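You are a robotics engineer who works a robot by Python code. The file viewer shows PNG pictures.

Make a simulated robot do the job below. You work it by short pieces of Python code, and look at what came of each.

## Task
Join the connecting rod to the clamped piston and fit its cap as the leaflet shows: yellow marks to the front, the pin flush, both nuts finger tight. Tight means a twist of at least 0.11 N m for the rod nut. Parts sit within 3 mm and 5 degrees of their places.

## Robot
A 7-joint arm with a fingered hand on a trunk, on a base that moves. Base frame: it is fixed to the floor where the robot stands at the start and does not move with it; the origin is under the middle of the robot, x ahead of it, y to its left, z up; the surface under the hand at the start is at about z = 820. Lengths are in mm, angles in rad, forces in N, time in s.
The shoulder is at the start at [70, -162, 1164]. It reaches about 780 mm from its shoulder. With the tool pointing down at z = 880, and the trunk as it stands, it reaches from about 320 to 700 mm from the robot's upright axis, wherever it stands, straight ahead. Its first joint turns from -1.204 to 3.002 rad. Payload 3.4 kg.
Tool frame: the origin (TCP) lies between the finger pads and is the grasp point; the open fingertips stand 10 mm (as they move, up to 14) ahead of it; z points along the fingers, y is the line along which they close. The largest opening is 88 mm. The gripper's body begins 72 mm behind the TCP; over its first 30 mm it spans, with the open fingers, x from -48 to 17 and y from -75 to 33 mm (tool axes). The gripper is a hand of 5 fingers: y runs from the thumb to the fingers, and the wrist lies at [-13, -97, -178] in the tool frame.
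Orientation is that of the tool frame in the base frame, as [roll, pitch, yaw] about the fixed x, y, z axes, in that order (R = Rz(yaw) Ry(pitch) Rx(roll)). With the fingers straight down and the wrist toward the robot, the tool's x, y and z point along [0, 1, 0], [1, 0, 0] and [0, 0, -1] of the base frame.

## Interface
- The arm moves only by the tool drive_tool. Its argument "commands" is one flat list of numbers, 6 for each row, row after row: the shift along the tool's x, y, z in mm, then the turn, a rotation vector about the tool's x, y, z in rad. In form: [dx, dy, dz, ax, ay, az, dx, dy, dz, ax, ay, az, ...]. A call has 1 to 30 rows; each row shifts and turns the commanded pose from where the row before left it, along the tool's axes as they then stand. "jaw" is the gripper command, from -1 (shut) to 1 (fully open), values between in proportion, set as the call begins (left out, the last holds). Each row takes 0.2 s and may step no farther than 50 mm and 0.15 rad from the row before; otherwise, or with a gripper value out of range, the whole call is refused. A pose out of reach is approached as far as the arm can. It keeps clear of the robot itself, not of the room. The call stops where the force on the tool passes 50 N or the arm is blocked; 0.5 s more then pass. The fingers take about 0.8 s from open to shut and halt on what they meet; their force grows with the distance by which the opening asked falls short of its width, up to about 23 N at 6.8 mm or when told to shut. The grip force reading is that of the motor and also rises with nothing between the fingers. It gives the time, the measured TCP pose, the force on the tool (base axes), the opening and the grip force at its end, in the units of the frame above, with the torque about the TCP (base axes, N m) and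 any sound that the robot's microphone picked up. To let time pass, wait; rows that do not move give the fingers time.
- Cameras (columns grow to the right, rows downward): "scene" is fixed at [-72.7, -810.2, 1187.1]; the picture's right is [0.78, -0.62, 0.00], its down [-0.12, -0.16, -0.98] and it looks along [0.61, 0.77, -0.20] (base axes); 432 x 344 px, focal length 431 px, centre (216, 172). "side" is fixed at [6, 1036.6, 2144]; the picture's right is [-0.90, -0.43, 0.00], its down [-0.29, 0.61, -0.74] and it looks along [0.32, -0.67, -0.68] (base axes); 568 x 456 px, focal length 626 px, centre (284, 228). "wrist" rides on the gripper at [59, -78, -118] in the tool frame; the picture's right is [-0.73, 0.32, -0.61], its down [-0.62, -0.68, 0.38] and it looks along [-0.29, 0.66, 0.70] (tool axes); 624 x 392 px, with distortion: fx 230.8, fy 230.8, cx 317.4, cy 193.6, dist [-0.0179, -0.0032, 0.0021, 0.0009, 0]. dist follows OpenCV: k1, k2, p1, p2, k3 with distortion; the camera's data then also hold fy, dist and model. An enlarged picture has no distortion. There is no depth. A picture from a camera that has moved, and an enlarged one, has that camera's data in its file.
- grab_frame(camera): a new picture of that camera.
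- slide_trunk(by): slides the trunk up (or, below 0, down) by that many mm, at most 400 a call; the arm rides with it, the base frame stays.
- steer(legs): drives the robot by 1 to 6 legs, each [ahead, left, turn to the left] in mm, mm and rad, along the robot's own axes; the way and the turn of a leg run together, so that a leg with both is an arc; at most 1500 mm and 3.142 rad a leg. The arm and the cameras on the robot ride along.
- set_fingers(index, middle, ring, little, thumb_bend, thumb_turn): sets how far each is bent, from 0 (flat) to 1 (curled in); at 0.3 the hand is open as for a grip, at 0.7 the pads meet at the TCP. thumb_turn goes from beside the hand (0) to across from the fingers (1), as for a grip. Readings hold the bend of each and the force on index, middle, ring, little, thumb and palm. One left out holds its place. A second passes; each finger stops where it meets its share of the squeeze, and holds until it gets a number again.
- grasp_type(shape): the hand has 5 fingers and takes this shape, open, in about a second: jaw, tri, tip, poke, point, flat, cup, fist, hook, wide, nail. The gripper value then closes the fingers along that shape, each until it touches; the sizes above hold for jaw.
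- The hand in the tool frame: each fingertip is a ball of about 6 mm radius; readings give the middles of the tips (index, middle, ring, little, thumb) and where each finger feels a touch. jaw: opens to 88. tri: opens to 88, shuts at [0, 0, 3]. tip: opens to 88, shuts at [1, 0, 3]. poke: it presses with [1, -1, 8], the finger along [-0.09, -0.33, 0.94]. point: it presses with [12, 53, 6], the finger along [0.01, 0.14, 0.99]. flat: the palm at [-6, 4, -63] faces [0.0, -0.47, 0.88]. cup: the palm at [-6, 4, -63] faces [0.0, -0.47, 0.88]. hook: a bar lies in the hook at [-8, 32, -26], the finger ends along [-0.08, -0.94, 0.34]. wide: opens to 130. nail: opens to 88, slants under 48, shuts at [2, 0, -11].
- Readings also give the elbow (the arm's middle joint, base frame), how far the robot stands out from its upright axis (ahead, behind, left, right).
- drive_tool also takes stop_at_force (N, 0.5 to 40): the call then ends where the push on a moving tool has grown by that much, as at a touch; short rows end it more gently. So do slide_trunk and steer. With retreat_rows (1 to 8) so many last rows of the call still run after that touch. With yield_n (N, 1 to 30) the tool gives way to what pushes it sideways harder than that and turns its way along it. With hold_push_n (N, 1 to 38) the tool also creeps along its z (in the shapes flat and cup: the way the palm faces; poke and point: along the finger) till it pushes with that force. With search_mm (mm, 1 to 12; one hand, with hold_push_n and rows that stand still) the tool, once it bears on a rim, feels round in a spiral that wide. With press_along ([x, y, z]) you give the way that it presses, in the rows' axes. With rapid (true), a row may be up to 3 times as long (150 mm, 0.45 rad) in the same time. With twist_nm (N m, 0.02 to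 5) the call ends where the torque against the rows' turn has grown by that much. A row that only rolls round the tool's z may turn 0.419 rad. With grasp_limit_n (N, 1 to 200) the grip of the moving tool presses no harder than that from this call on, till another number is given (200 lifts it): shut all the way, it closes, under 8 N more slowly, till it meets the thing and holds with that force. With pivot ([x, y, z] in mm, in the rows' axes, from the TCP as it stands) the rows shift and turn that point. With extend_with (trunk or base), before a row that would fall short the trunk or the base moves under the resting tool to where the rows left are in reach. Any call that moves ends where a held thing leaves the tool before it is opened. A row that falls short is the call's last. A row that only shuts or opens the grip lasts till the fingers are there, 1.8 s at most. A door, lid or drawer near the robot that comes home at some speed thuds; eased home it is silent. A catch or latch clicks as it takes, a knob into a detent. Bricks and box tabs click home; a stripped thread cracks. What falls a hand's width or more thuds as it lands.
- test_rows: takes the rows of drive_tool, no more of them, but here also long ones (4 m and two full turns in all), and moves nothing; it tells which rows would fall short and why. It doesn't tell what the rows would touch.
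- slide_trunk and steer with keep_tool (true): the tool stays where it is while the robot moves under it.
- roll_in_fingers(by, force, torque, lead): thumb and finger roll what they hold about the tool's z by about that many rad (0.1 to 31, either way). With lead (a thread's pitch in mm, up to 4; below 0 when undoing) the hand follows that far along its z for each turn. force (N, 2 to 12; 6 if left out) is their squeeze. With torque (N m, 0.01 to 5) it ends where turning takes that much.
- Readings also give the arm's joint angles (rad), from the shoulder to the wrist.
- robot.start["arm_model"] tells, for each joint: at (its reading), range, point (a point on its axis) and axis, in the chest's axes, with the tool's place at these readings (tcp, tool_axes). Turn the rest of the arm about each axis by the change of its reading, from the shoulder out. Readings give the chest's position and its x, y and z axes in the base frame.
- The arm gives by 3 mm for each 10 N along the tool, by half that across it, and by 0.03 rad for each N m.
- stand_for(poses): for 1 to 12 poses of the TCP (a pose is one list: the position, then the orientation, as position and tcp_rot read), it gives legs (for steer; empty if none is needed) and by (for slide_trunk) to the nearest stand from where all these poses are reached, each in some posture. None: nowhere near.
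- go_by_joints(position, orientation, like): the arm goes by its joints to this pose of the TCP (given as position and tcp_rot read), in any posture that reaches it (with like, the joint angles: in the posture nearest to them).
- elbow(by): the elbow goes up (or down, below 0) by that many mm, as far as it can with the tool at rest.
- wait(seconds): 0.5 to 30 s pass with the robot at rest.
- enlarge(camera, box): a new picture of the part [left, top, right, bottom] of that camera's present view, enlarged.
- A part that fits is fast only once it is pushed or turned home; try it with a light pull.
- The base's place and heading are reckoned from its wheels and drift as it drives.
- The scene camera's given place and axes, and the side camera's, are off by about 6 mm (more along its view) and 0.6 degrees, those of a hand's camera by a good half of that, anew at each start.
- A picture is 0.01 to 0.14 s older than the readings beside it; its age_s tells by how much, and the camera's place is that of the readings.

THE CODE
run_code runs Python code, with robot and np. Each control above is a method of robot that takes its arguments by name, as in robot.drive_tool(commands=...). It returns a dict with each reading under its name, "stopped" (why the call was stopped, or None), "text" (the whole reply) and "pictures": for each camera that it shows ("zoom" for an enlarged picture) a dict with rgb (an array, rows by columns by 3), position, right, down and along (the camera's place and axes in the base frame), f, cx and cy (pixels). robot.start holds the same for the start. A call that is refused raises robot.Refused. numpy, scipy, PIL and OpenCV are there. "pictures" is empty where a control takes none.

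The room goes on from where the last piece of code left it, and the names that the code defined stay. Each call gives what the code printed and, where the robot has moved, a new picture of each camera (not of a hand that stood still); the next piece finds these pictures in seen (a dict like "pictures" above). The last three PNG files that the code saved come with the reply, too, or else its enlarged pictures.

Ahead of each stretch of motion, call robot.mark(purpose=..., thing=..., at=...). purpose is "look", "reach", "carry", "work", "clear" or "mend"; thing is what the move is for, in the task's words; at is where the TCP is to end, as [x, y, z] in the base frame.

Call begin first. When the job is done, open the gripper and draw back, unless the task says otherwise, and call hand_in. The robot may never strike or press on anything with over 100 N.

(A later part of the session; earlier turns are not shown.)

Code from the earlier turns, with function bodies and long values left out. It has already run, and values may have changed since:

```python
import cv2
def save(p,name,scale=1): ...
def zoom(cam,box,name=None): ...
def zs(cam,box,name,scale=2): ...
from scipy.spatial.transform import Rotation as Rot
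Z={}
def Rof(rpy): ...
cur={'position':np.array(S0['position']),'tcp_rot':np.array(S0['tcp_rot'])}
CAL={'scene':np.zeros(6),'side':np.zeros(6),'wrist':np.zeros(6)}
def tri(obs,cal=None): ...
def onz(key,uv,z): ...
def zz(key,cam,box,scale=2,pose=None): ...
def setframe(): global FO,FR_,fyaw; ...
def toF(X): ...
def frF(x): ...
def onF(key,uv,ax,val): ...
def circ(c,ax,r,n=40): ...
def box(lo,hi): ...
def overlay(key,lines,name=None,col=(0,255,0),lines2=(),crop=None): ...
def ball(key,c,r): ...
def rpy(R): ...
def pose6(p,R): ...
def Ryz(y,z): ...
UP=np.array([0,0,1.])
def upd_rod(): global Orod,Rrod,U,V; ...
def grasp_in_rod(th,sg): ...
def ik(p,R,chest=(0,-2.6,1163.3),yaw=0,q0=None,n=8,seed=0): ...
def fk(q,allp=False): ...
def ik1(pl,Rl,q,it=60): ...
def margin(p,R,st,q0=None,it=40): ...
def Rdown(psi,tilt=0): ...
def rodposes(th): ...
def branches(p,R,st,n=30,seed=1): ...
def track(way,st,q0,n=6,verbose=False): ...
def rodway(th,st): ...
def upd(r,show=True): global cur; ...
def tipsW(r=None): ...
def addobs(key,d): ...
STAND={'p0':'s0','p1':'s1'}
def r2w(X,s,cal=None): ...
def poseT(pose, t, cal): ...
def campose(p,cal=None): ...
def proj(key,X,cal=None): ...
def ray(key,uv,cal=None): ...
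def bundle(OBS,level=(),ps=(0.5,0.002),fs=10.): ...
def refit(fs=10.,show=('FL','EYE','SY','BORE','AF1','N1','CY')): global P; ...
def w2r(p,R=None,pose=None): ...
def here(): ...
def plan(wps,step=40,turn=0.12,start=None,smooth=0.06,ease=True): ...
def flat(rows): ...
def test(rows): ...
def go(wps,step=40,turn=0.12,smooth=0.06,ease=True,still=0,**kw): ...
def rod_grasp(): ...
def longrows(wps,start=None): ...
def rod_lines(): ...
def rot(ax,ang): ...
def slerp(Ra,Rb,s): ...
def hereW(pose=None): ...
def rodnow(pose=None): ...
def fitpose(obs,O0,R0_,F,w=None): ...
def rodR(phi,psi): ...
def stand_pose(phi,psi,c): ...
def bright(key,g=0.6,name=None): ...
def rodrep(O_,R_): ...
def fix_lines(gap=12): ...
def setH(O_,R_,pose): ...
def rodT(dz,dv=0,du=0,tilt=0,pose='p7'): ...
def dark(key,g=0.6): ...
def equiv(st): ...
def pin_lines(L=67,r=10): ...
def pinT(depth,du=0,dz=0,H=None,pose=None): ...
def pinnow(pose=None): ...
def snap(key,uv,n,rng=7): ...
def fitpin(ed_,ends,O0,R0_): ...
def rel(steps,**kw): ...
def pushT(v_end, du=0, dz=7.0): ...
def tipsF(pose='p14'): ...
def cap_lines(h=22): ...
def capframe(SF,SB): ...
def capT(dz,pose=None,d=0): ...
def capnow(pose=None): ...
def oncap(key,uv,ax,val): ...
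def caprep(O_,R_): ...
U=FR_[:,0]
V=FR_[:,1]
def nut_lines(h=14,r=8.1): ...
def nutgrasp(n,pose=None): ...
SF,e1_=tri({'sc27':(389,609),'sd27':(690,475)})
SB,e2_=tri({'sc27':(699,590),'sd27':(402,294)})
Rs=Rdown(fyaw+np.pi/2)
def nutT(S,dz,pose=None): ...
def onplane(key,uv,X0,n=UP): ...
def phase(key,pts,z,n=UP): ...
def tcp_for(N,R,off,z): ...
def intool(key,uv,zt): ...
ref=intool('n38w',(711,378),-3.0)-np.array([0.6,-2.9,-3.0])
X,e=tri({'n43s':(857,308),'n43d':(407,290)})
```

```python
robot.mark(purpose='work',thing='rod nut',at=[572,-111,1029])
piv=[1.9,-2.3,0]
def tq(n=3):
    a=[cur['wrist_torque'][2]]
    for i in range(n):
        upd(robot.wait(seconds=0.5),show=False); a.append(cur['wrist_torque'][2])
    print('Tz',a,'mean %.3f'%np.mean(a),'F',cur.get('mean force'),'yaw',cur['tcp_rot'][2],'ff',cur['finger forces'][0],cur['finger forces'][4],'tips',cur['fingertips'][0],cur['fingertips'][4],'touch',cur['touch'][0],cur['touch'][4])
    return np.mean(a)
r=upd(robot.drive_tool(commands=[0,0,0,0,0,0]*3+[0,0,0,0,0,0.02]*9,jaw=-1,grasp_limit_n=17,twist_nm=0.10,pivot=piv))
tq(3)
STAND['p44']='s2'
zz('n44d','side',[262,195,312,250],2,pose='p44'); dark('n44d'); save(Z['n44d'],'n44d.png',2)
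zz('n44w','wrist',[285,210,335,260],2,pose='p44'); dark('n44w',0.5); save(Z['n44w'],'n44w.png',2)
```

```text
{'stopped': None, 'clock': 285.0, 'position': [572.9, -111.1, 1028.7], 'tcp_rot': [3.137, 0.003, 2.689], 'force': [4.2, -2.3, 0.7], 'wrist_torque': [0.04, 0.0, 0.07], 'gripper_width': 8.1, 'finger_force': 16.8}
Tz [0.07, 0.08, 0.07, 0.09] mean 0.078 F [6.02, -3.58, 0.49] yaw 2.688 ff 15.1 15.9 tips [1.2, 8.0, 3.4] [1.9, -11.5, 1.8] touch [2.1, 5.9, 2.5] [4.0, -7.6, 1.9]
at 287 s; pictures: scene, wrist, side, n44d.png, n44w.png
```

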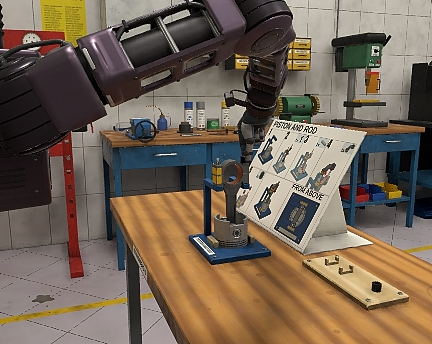

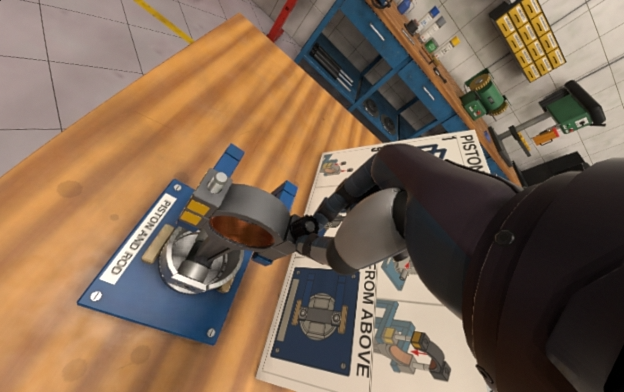

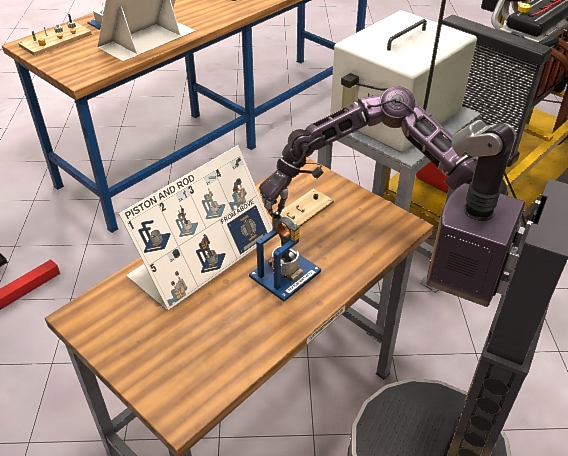

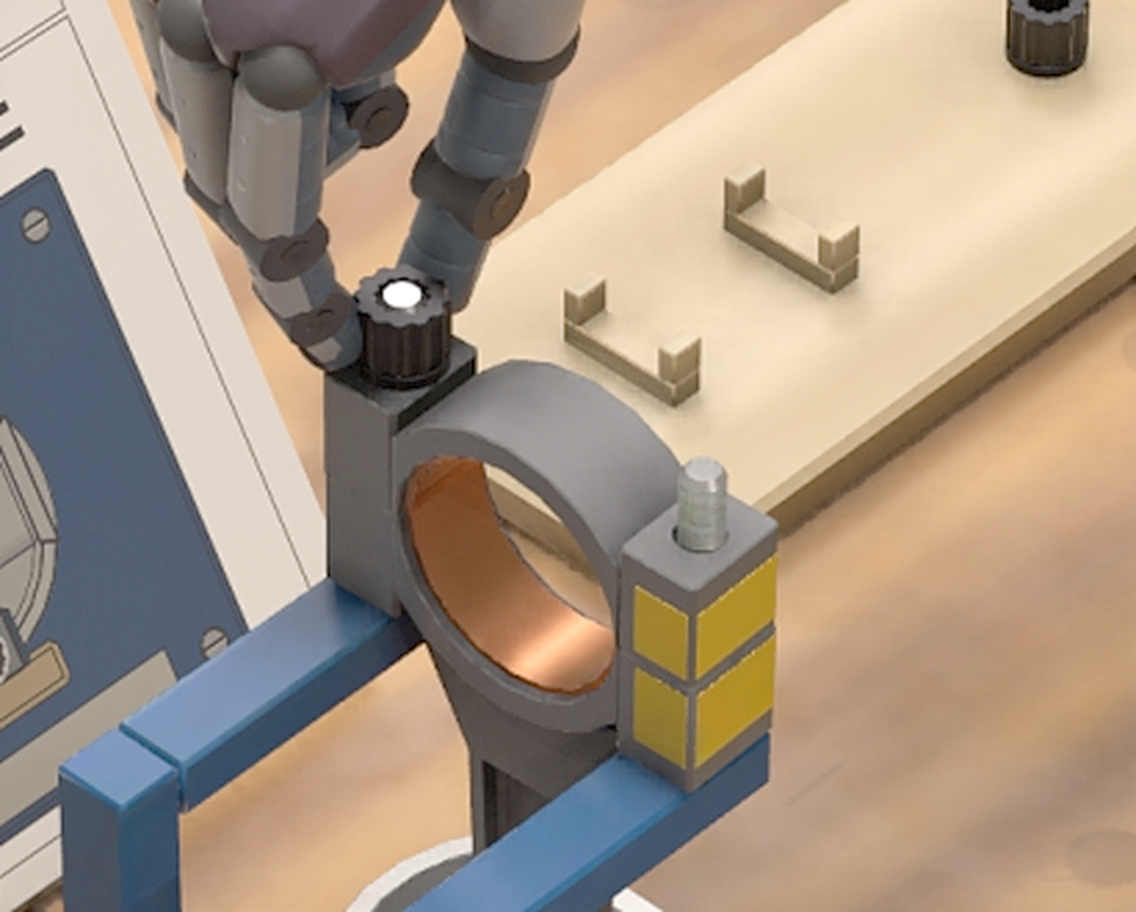

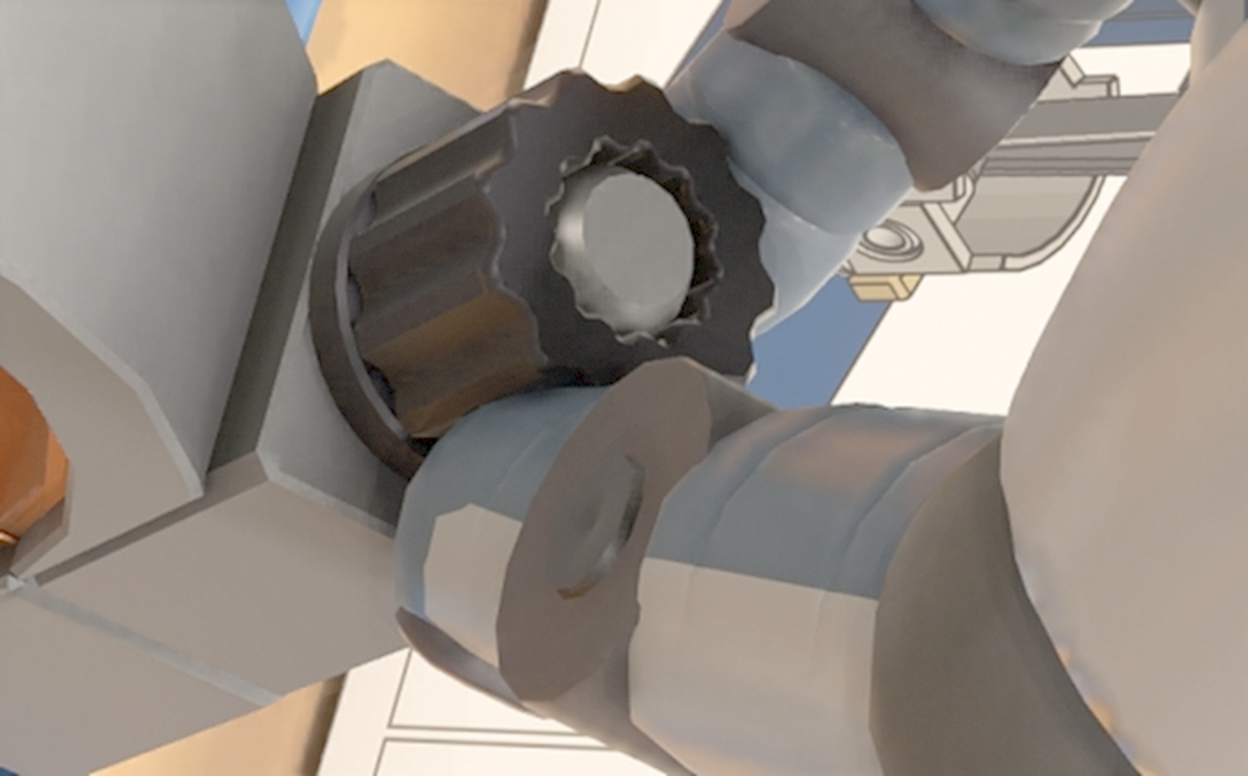

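```python
r=upd(robot.drive_tool(commands=[0,0,0,0,0,0]*2+[0.4,0,0,0,0,-0.07,0.5,0,0,0,0,-0.09,0.2,0,0,0,0,-0.04],jaw=-0.5,grasp_limit_n=200,pivot=[1.9,-2.3,0]))
print(cur['finger forces'],cur['fingertips'])
STAND['p45']='s2'
zz('n45d','side',[264,195,294,222],2,pose='p45'); dark('n45d'); save(Z['n45d'],'n45d.png',2)
zz('n45s','scene',[228,138,262,168],3,pose='p45'); dark('n45s'); save(Z['n45s'],'n45s.png',3)
zz('n45w','wrist',[285,210,335,260],2,pose='p45'); dark('n45w',0.5); save(Z['n45w'],'n45w.png',2)
```

```text
{'stopped': None, 'clock': 293.7, 'position': [570.3, -120.3, 1030.1], 'tcp_rot': [3.138, 0.003, 2.887], 'force': [-0.6, -26.7, 8.6], 'wrist_torque': [0.04, 0.05, 0.04], 'gripper_width': 16.5, 'finger_force': 0.0}
[30.5, 0.0, 0.0, 0.0, 0.1, 0.0] [[2.1, 2.5, 0.4], [-6.9, -2.3, -40.1], [-20.8, -6.3, -47.0], [-30.7, -7.1, -51.3], [-0.2, -18.4, 3.3]]
at 294 s; pictures: scene, wrist, side, n45d.png, n45s.png, n45w.png
```

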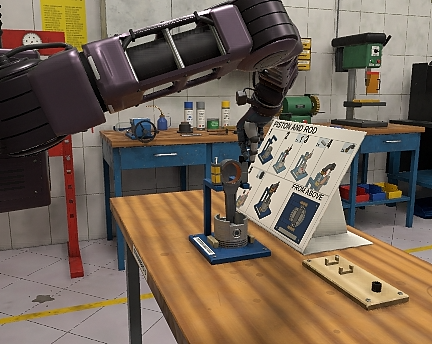

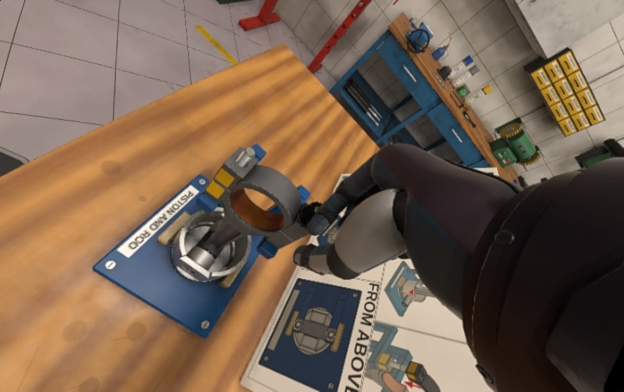

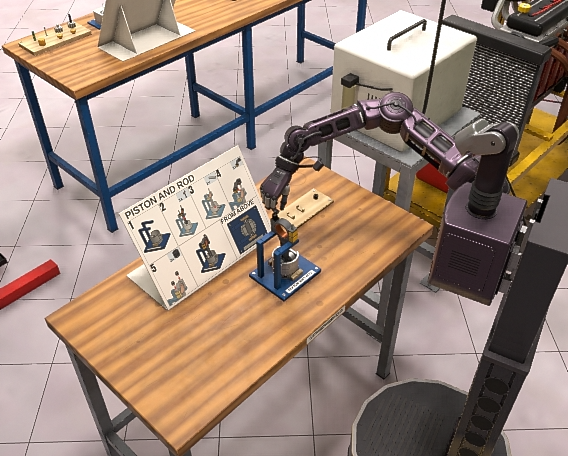

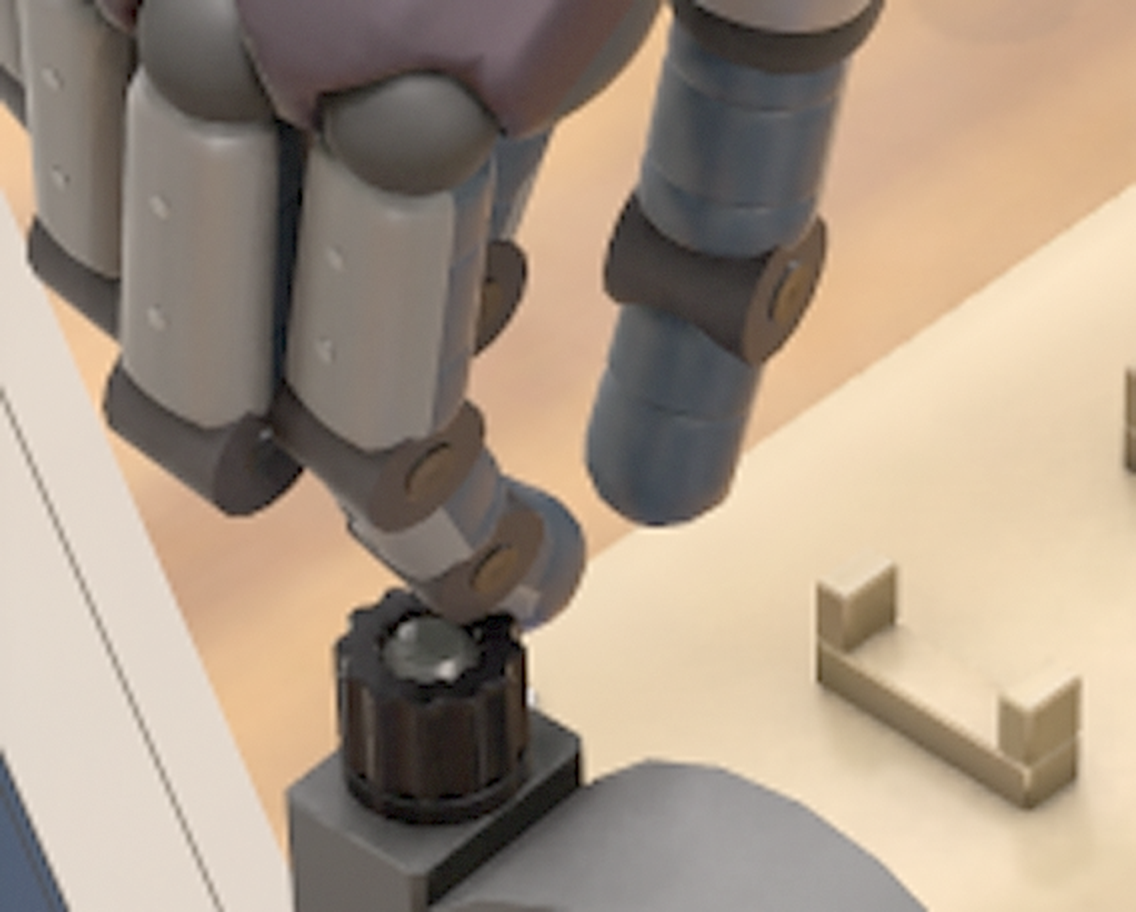

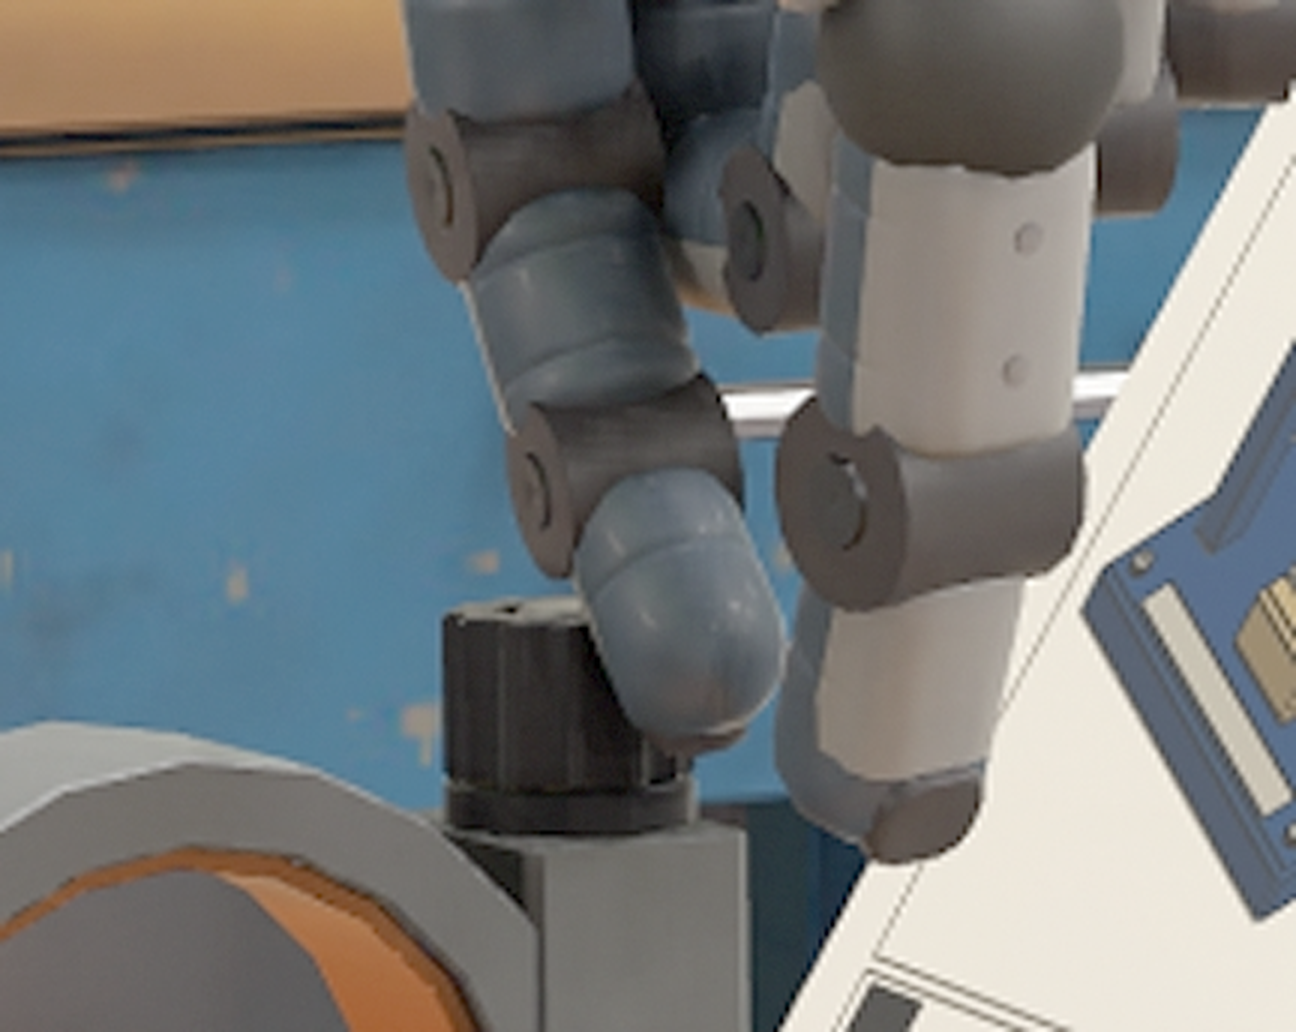

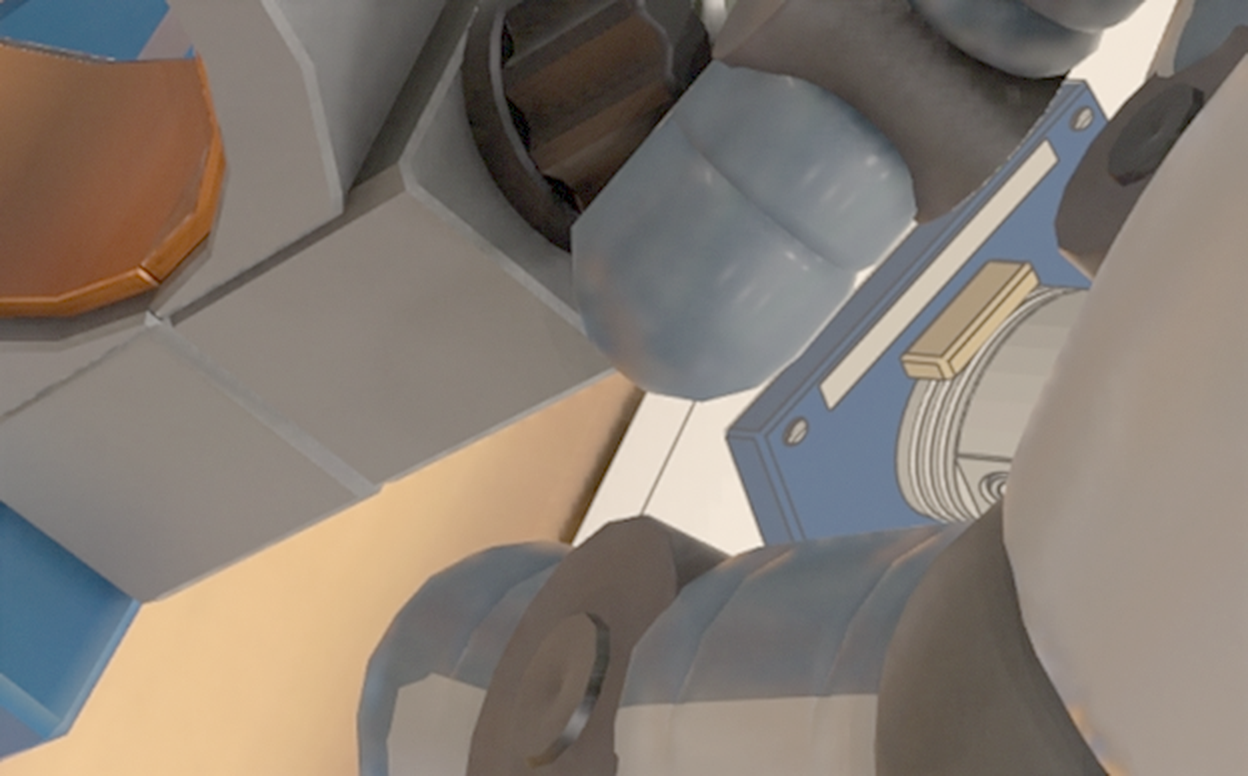

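```python
robot.mark(purpose='mend',thing='rod nut',at=[564,-134,1047])
r=rel([-V*7,-V*10,-V*7+UP*1.5,-V*2+UP*8,UP*8])
print(cur['finger forces'],cur['fingertips'])
STAND['p46']='s2'
zz('m10','scene',[205,140,262,195],3,pose='p46'); dark('m10',0.7); save(Z['m10'],'m10.png',3)
zz('m11','side',[262,195,312,250],2,pose='p46'); dark('m11',0.7); save(Z['m11'],'m11.png',2)
zz('m12','scene',[222,215,258,245],3,pose='p46'); dark('m12',0.7); save(Z['m12'],'m12.png',3)
```

```text
{'stopped': None, 'clock': 295.2, 'position': [562.2, -131.2, 1046.1], 'tcp_rot': [3.139, -0.003, 2.892], 'force': [0.8, -0.2, -0.1], 'wrist_torque': [0.0, -0.03, 0.01], 'gripper_width': 48.6, 'finger_force': 0.1}
mean None ff [0.0, 0.0, 0.0, 0.0, 0.0, 0.1]
[0.0, 0.0, 0.0, 0.0, 0.0, 0.1] [[-0.2, 38.2, 3.7], [-6.9, -2.3, -40.1], [-20.8, -6.3, -47.0], [-30.7, -7.1, -51.3], [-0.2, -18.4, 3.3]]
at 295 s; pictures: scene, wrist, side, m10.png, m11.png, m12.png
```

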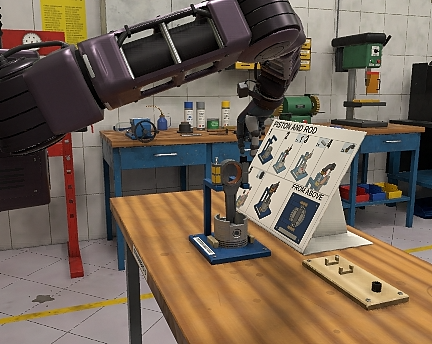

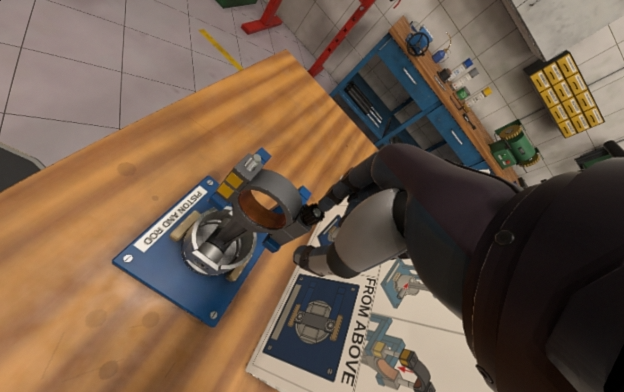

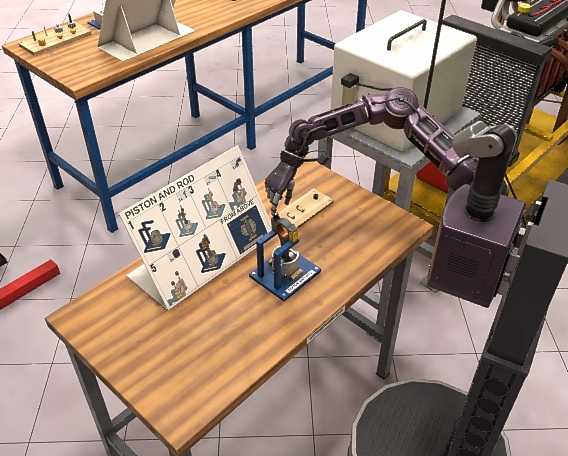

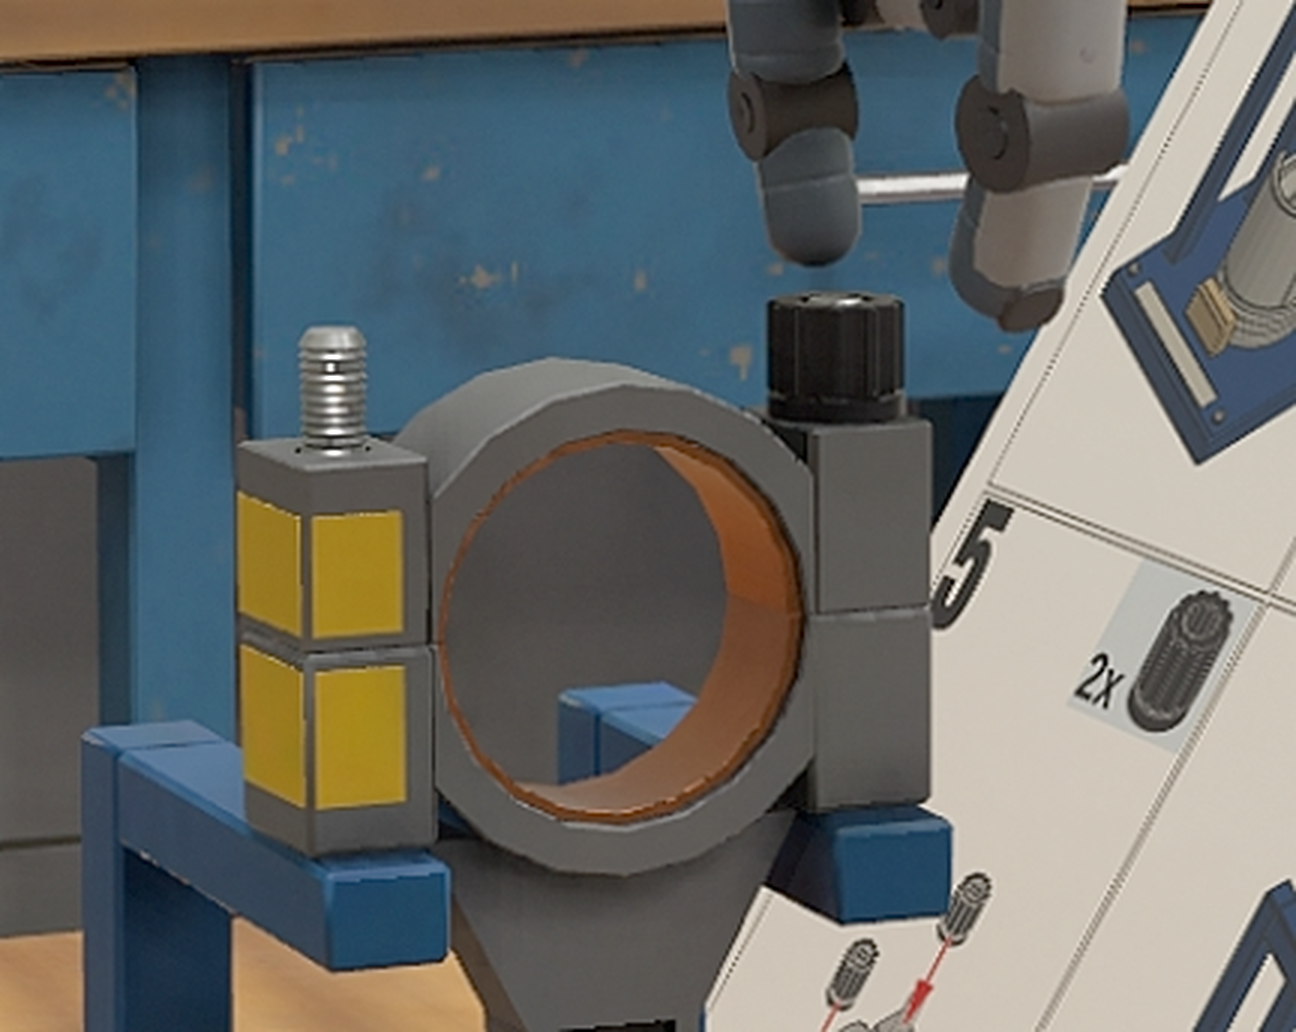

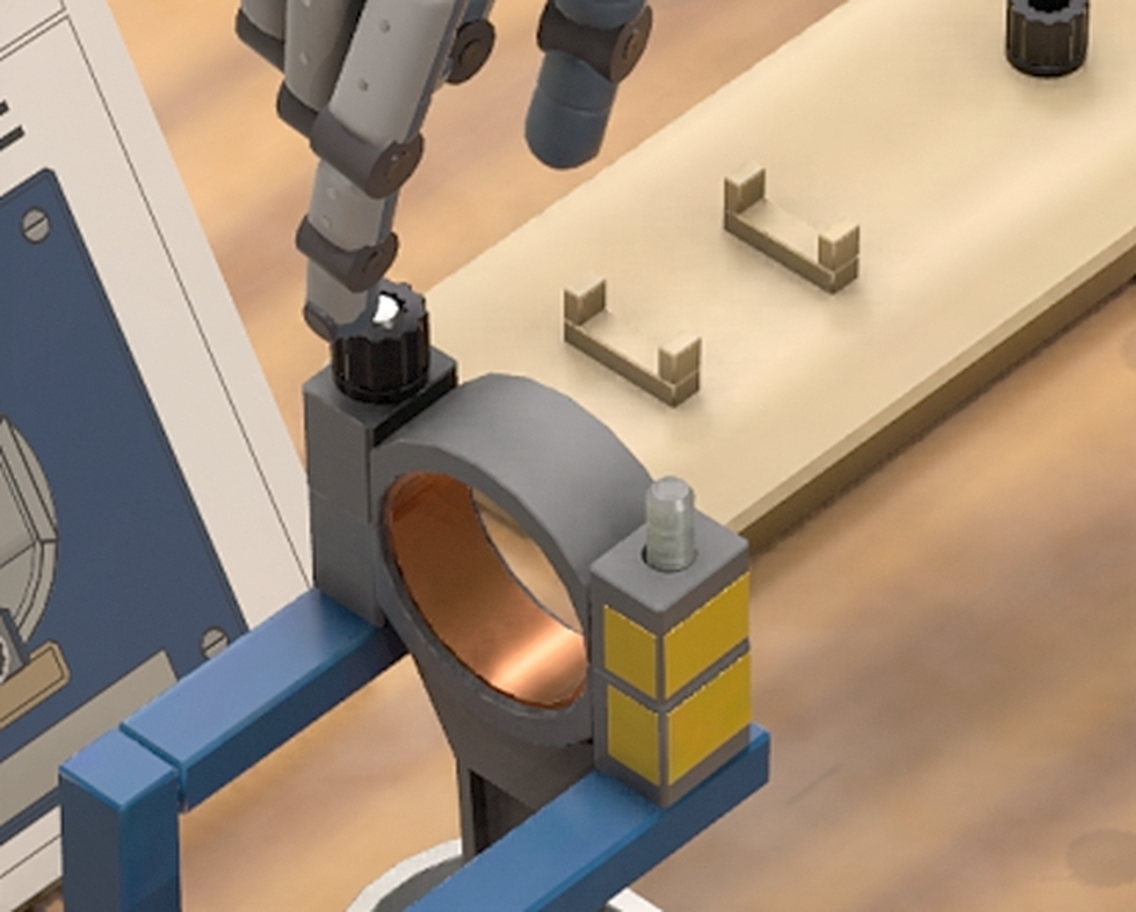

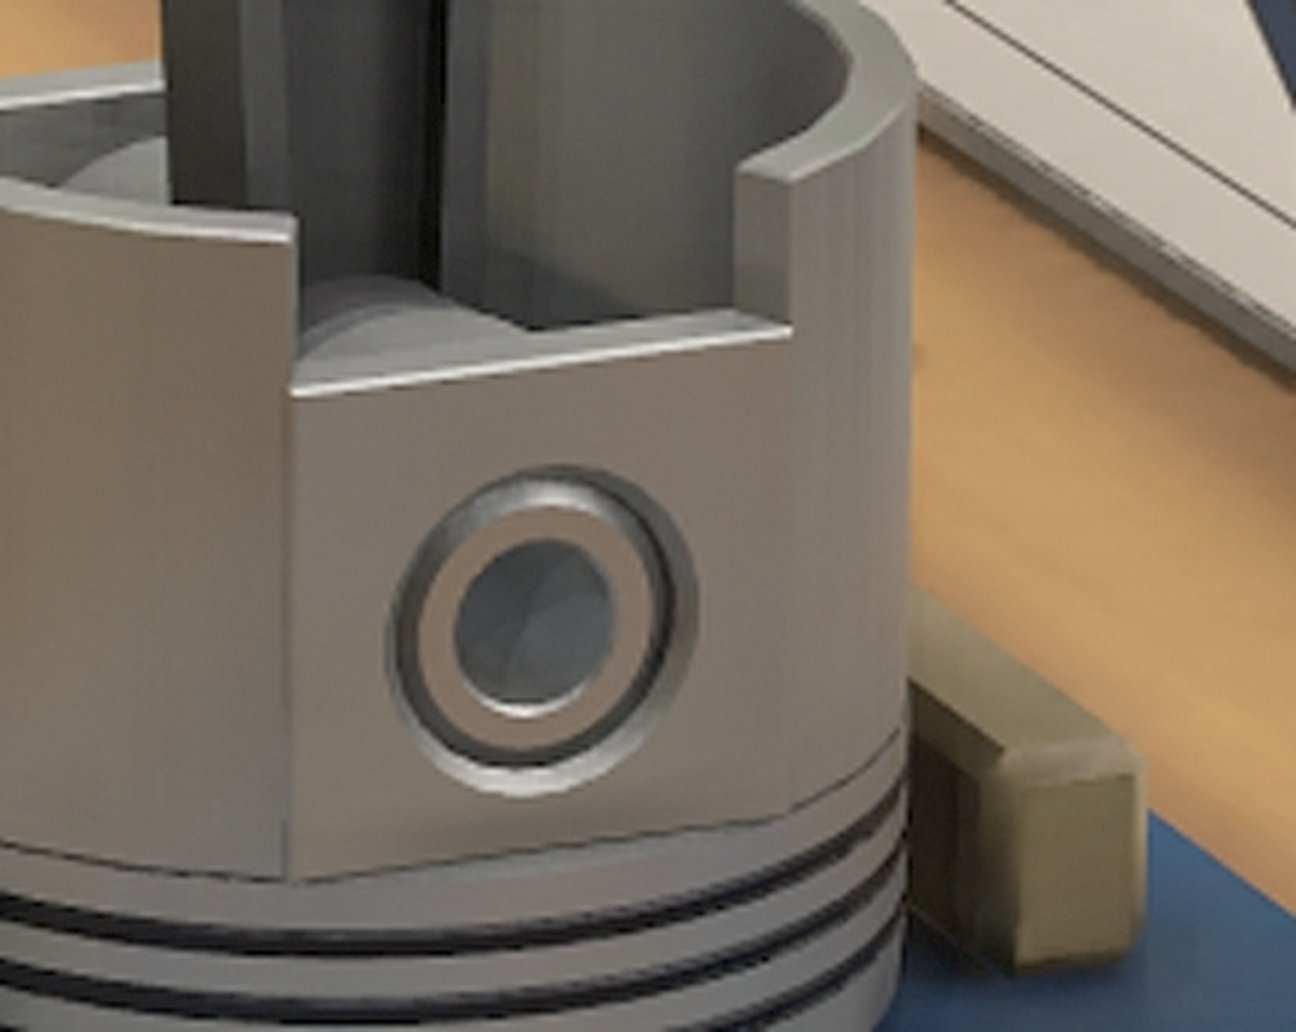

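```python
Xb,e=tri({'m10':(837,298),'m11':(382,311)}); print('back',((Xb-SB)@FR_).round(2),e)
Xf,e=tri({'m10':(333,330),'m11':(670,487)}); print('front',((Xf-SF)@FR_).round(2),e)
Rt=Rot.from_rotvec(UP*0.06).as_matrix()@Rs
Nn=np.array([569.3,-112.0,0])+V*4.0
pa=tcp_for(Nn,Rt,(0.5,-0.5),1046); pb=tcp_for(Nn,Rt,(0.5,-0.5),1029.6)
print(pa,pb)
robot.mark(purpose='mend',thing='rod nut',at=pb.round(0).tolist())
r=go([(pa,Rt),(pb,Rt)],step=5,turn=0.05,smooth=0.04,jaw=-0.39,stop_at_force=4)
print(cur['finger forces'],cur['fingertips'])
STAND['p47']='s2'
zz('n47s','scene',[228,138,262,168],3,pose='p47'); dark('n47s'); save(Z['n47s'],'n47s.png',3)
zz('n47d','side',[264,195,294,222],2,pose='p47'); dark('n47d')
zz('n47w','wrist',[285,210,335,260],2,pose='p47'); dark('n47w',0.5); save(Z['n47w'],'n47w.png',2)
zz('n47f','wrist',[210,150,260,200],2,pose='p47'); dark('n47f',0.8); save(Z['n47f'],'n47f.png',2)
save(Z['n47s'],'n47s.png',3)
```

```text
back [-0.13  5.08  0.19] [0.301 0.301]
front [0.14 4.59 0.39] [0.167 0.167]
[ 571.141 -107.836 1046.   ] [ 571.141 -107.836 1029.6  ]
{'stopped': None, 'clock': 298.1, 'position': [571.8, -111.4, 1028.6], 'tcp_rot': [3.141, 0.004, 2.892], 'force': [-0.3, 0.0, 0.5], 'wrist_torque': [0.02, -0.03, -0.02], 'gripper_width': 26.4, 'finger_force': 0.1}
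err [ 0.7 -3.6 -1. ] [-0. -4.  4.] q [1.939, 0.353, -2.07, 1.295, -0.674, 0.824, 2.344]
[0.1, 0.1, 0.1, 0.0, 0.0, 0.0] [[-0.3, 18.8, 3.2], [-6.9, -2.3, -40.1], [-20.8, -6.3, -47.0], [-30.7, -7.1, -51.3], [-0.1, -19.7, 2.8]]
at 298 s; pictures: scene, wrist, side, n47w.png, n47f.png, n47s.png
```

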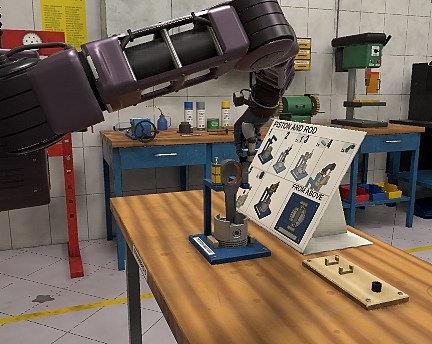

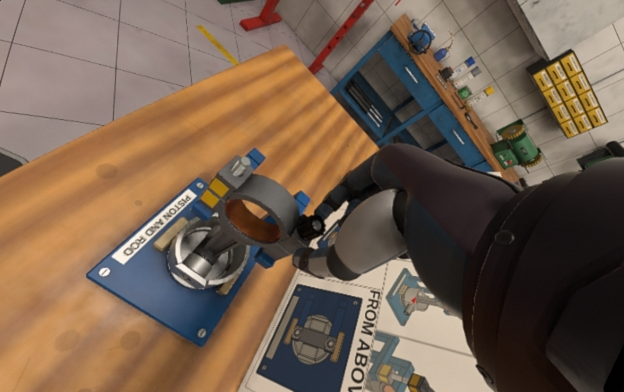

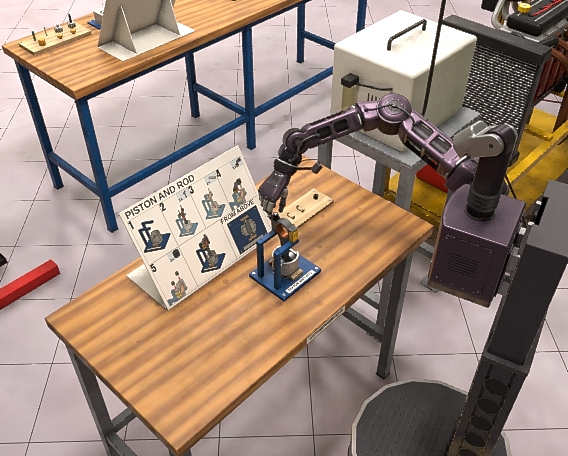

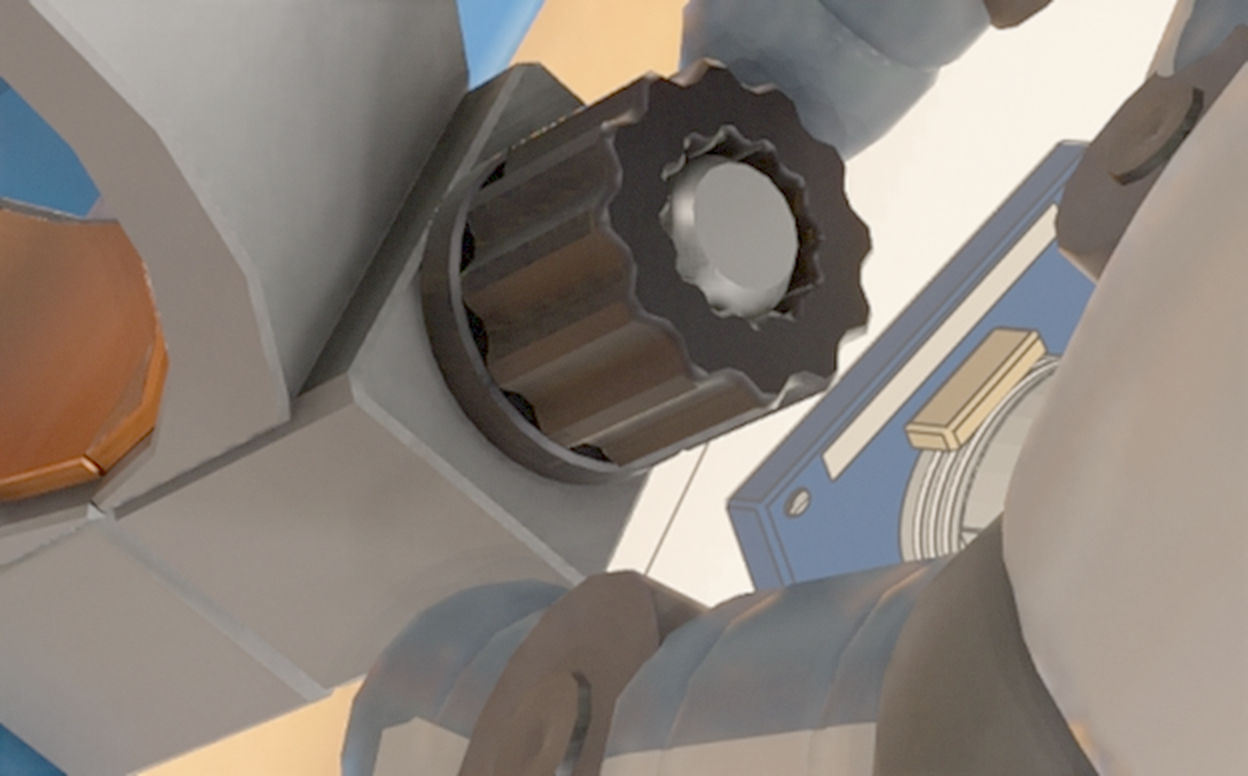

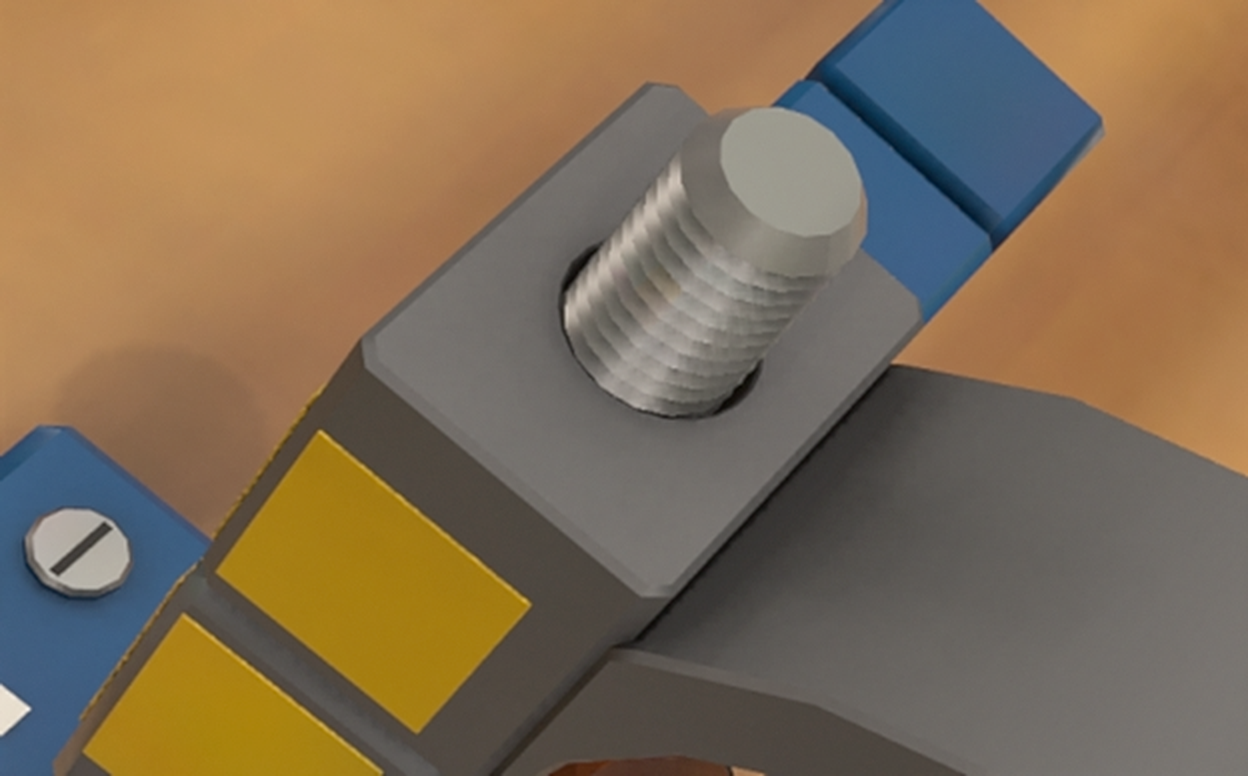

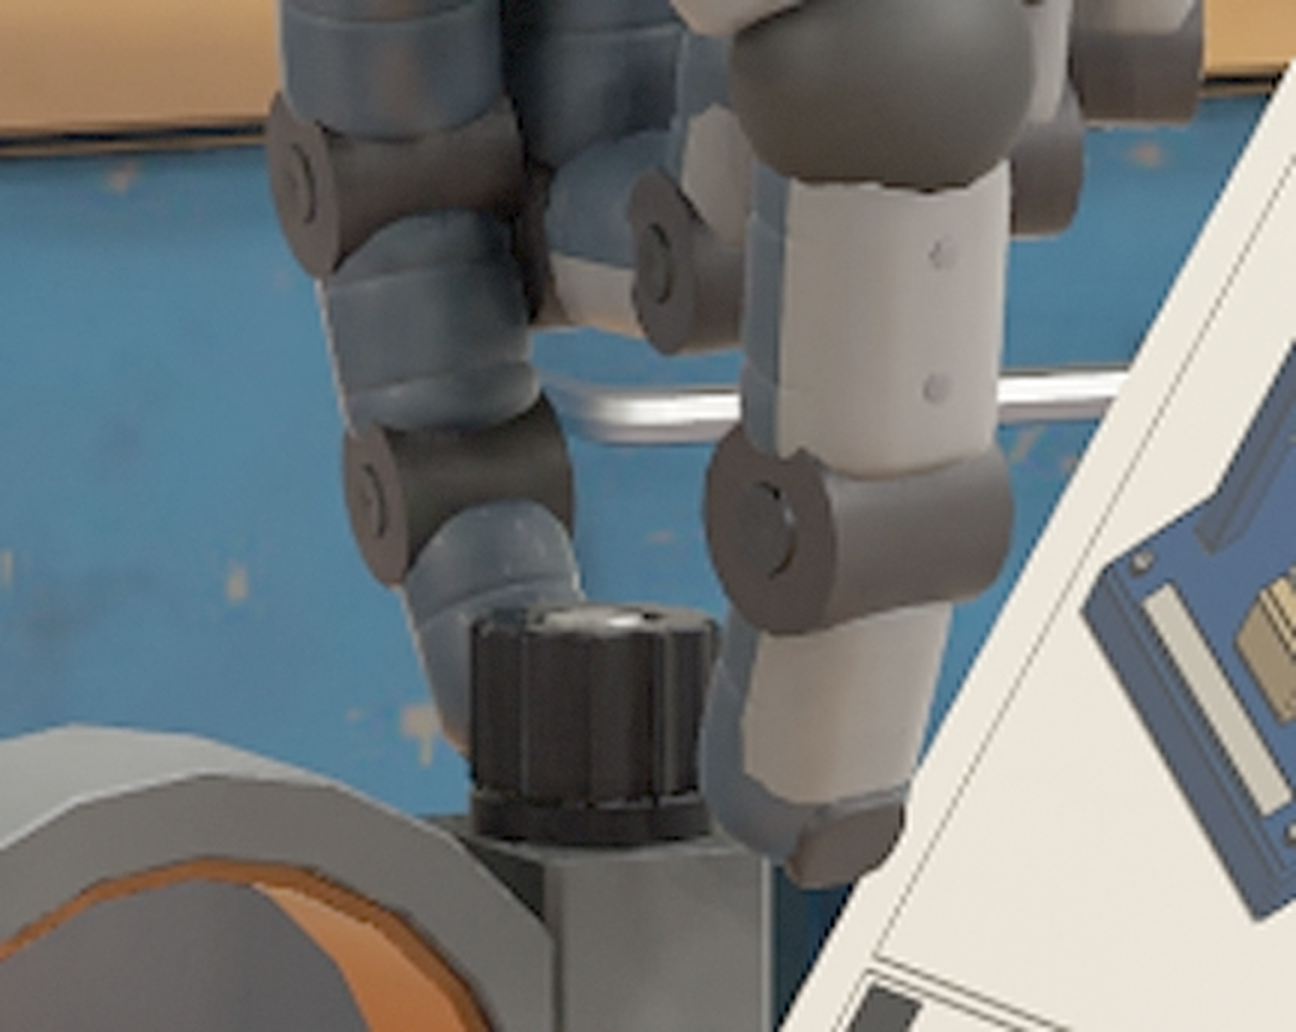

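```python
def rayT(key,uv):
    p=Z[key]; pp,R=p['tcp']; Rc=R.T@np.c_[p['right'],p['down'],p['along']]
    return Rc@np.array([(uv[0]/p['scale']-p['cx'])/p['f'],(uv[1]/p['scale']-p['cy'])/p['f'],1])
Cw=np.array([59,-78,-118.])
def twostud(kb,uvb,kf,uvf):
    R=Z[kb]['tcp'][1]; n=-R.T@UP
    db,df=rayT(kb,uvb),rayT(kf,uvf); a=db/(db@n); b=df/(df@n); h=64.0/np.linalg.norm(a-b)
    return Cw+a*h,Cw+b*h
B_,F_=twostud('n47w',(744,226),'n47f',(791,172)); print('raw',B_.round(2),F_.round(2),'ref',ref.round(2))
print('by height',(intool('n47w',(744,226),-3.45)-ref).round(2))
print('phase',phase('n47w',[(650,74),(712,62),(780,93),(838,155),(872,247),(868,326),(833,375),(770,393),(697,372),(635,308),(603,215),(606,127)],1032.3))
print(CAL.keys())
```

```text
raw [-1.61 12.96  2.11] [62.31 16.11  1.86] ref [-0.54  4.77  0.  ]
by height [ 1.73  3.98 -3.45]
phase (array([0.91, 5.16]), np.float64(7.77), np.float64(7.4), np.float64(0.91))
dict_keys(['scene', 'side', 'wrist', 'p0', 'p1', 's1', 'f', 'p2', 'p7', 'p8', 'p9', 'p10', 'p11', 's2', 'p12', 'p13', 'p14', 'p15', 'p17', 'p18', 'p19', 'p20', 'p24', 'p25', 'p26'])
at 298 s; pictures: none, as the robot has not moved
```

```python
def rayTc(key,uv):
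    p=Z[key]; pp,R=p['tcp']; Rc=R.T@np.c_[p['right'],p['down'],p['along']]; c=CAL['wrist']
    k=1+CAL.get('f',np.zeros(6))[2]*1e-3
    return Cw+Rc@c[:3],Rc@cv2.Rodrigues(c[3:].astype(float))[0]@np.array([(uv[0]/p['scale']-p['cx'])/p['f']/k,(uv[1]/p['scale']-p['cy'])/p['f']/k,1])
def twostudc(kb,uvb,kf,uvf,dz=0.0):
    R=Z[kb]['tcp'][1]; n=-R.T@UP
    (C,db),(C,df)=rayTc(kb,uvb),rayTc(kf,uvf); a=db/(db@n); b=df/(df@n)
    from scipy.optimize import brentq
    h=brentq(lambda h: np.linalg.norm(a*(h-dz)-b*h)-np.hypot(64.0,dz),60,220)
    return C+a*(h-dz),C+b*h
print([x.round(2) for x in twostudc('n47w',(744,226),'n47f',(791,172))],CAL['wrist'],CAL['f'])
def atz(key,uv,zt):
    C,d=rayTc(key,uv); return C+d*(zt-C[2])/d[2]
for k,uv in[('n37w',(712,380)),('n38w',(711,378)),('n39w',(700,391)),('n43w',(697,350))]:
    print(k,[atz(k,uv,z).round(2) for z in(-3,-4,-5)])
# finger tip balls as seen in the wrist picture
def projT(key,X):
    p=Z[key]; pp,R=p['tcp']; Rc=R.T@np.c_[p['right'],p['down'],p['along']]; c=CAL['wrist']; k=1+CAL['f'][2]*1e-3
    q=(np.atleast_2d(X)-(Cw+Rc@c[:3]))@(Rc@cv2.Rodrigues(c[3:].astype(float))[0])
    return np.stack([k*p['f']*q[:,0]/q[:,2]+p['cx'],k*p['f']*q[:,1]/q[:,2]+p['cy']],1)*p['scale']
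print(projT('n47w',np.array([[-0.3,18.8,3.2],[-0.1,-19.7,2.8]])))
save(Z['n47d'],'n47d.png',2)
```

```text
[array([ 1.6 ,  4.6 , -4.28]), array([65.5 ,  8.02, -4.54])] [ -1.996   0.867 -10.843  -0.002   0.006   0.004] [ 0. -0. -0.  0.  0. -0.]
n37w [array([-0.08, -2.05, -3.  ]), array([ 0.44, -2.75, -4.  ]), array([ 0.96, -3.45, -5.  ])]
n38w [array([ 0.01, -2.08, -3.  ]), array([ 0.53, -2.77, -4.  ]), array([ 1.06, -3.47, -5.  ])]
n39w [array([ 0.34, -3.2 , -3.  ]), array([ 0.86, -3.89, -4.  ]), array([ 1.38, -4.57, -5.  ])]
n43w [array([ 1.14, -0.98, -3.  ]), array([ 1.65, -1.69, -4.  ]), array([ 2.16, -2.39, -5.  ])]
[[770.247  68.723]
 [487.224 746.524]]
at 298 s; pictures: n47d.png
```

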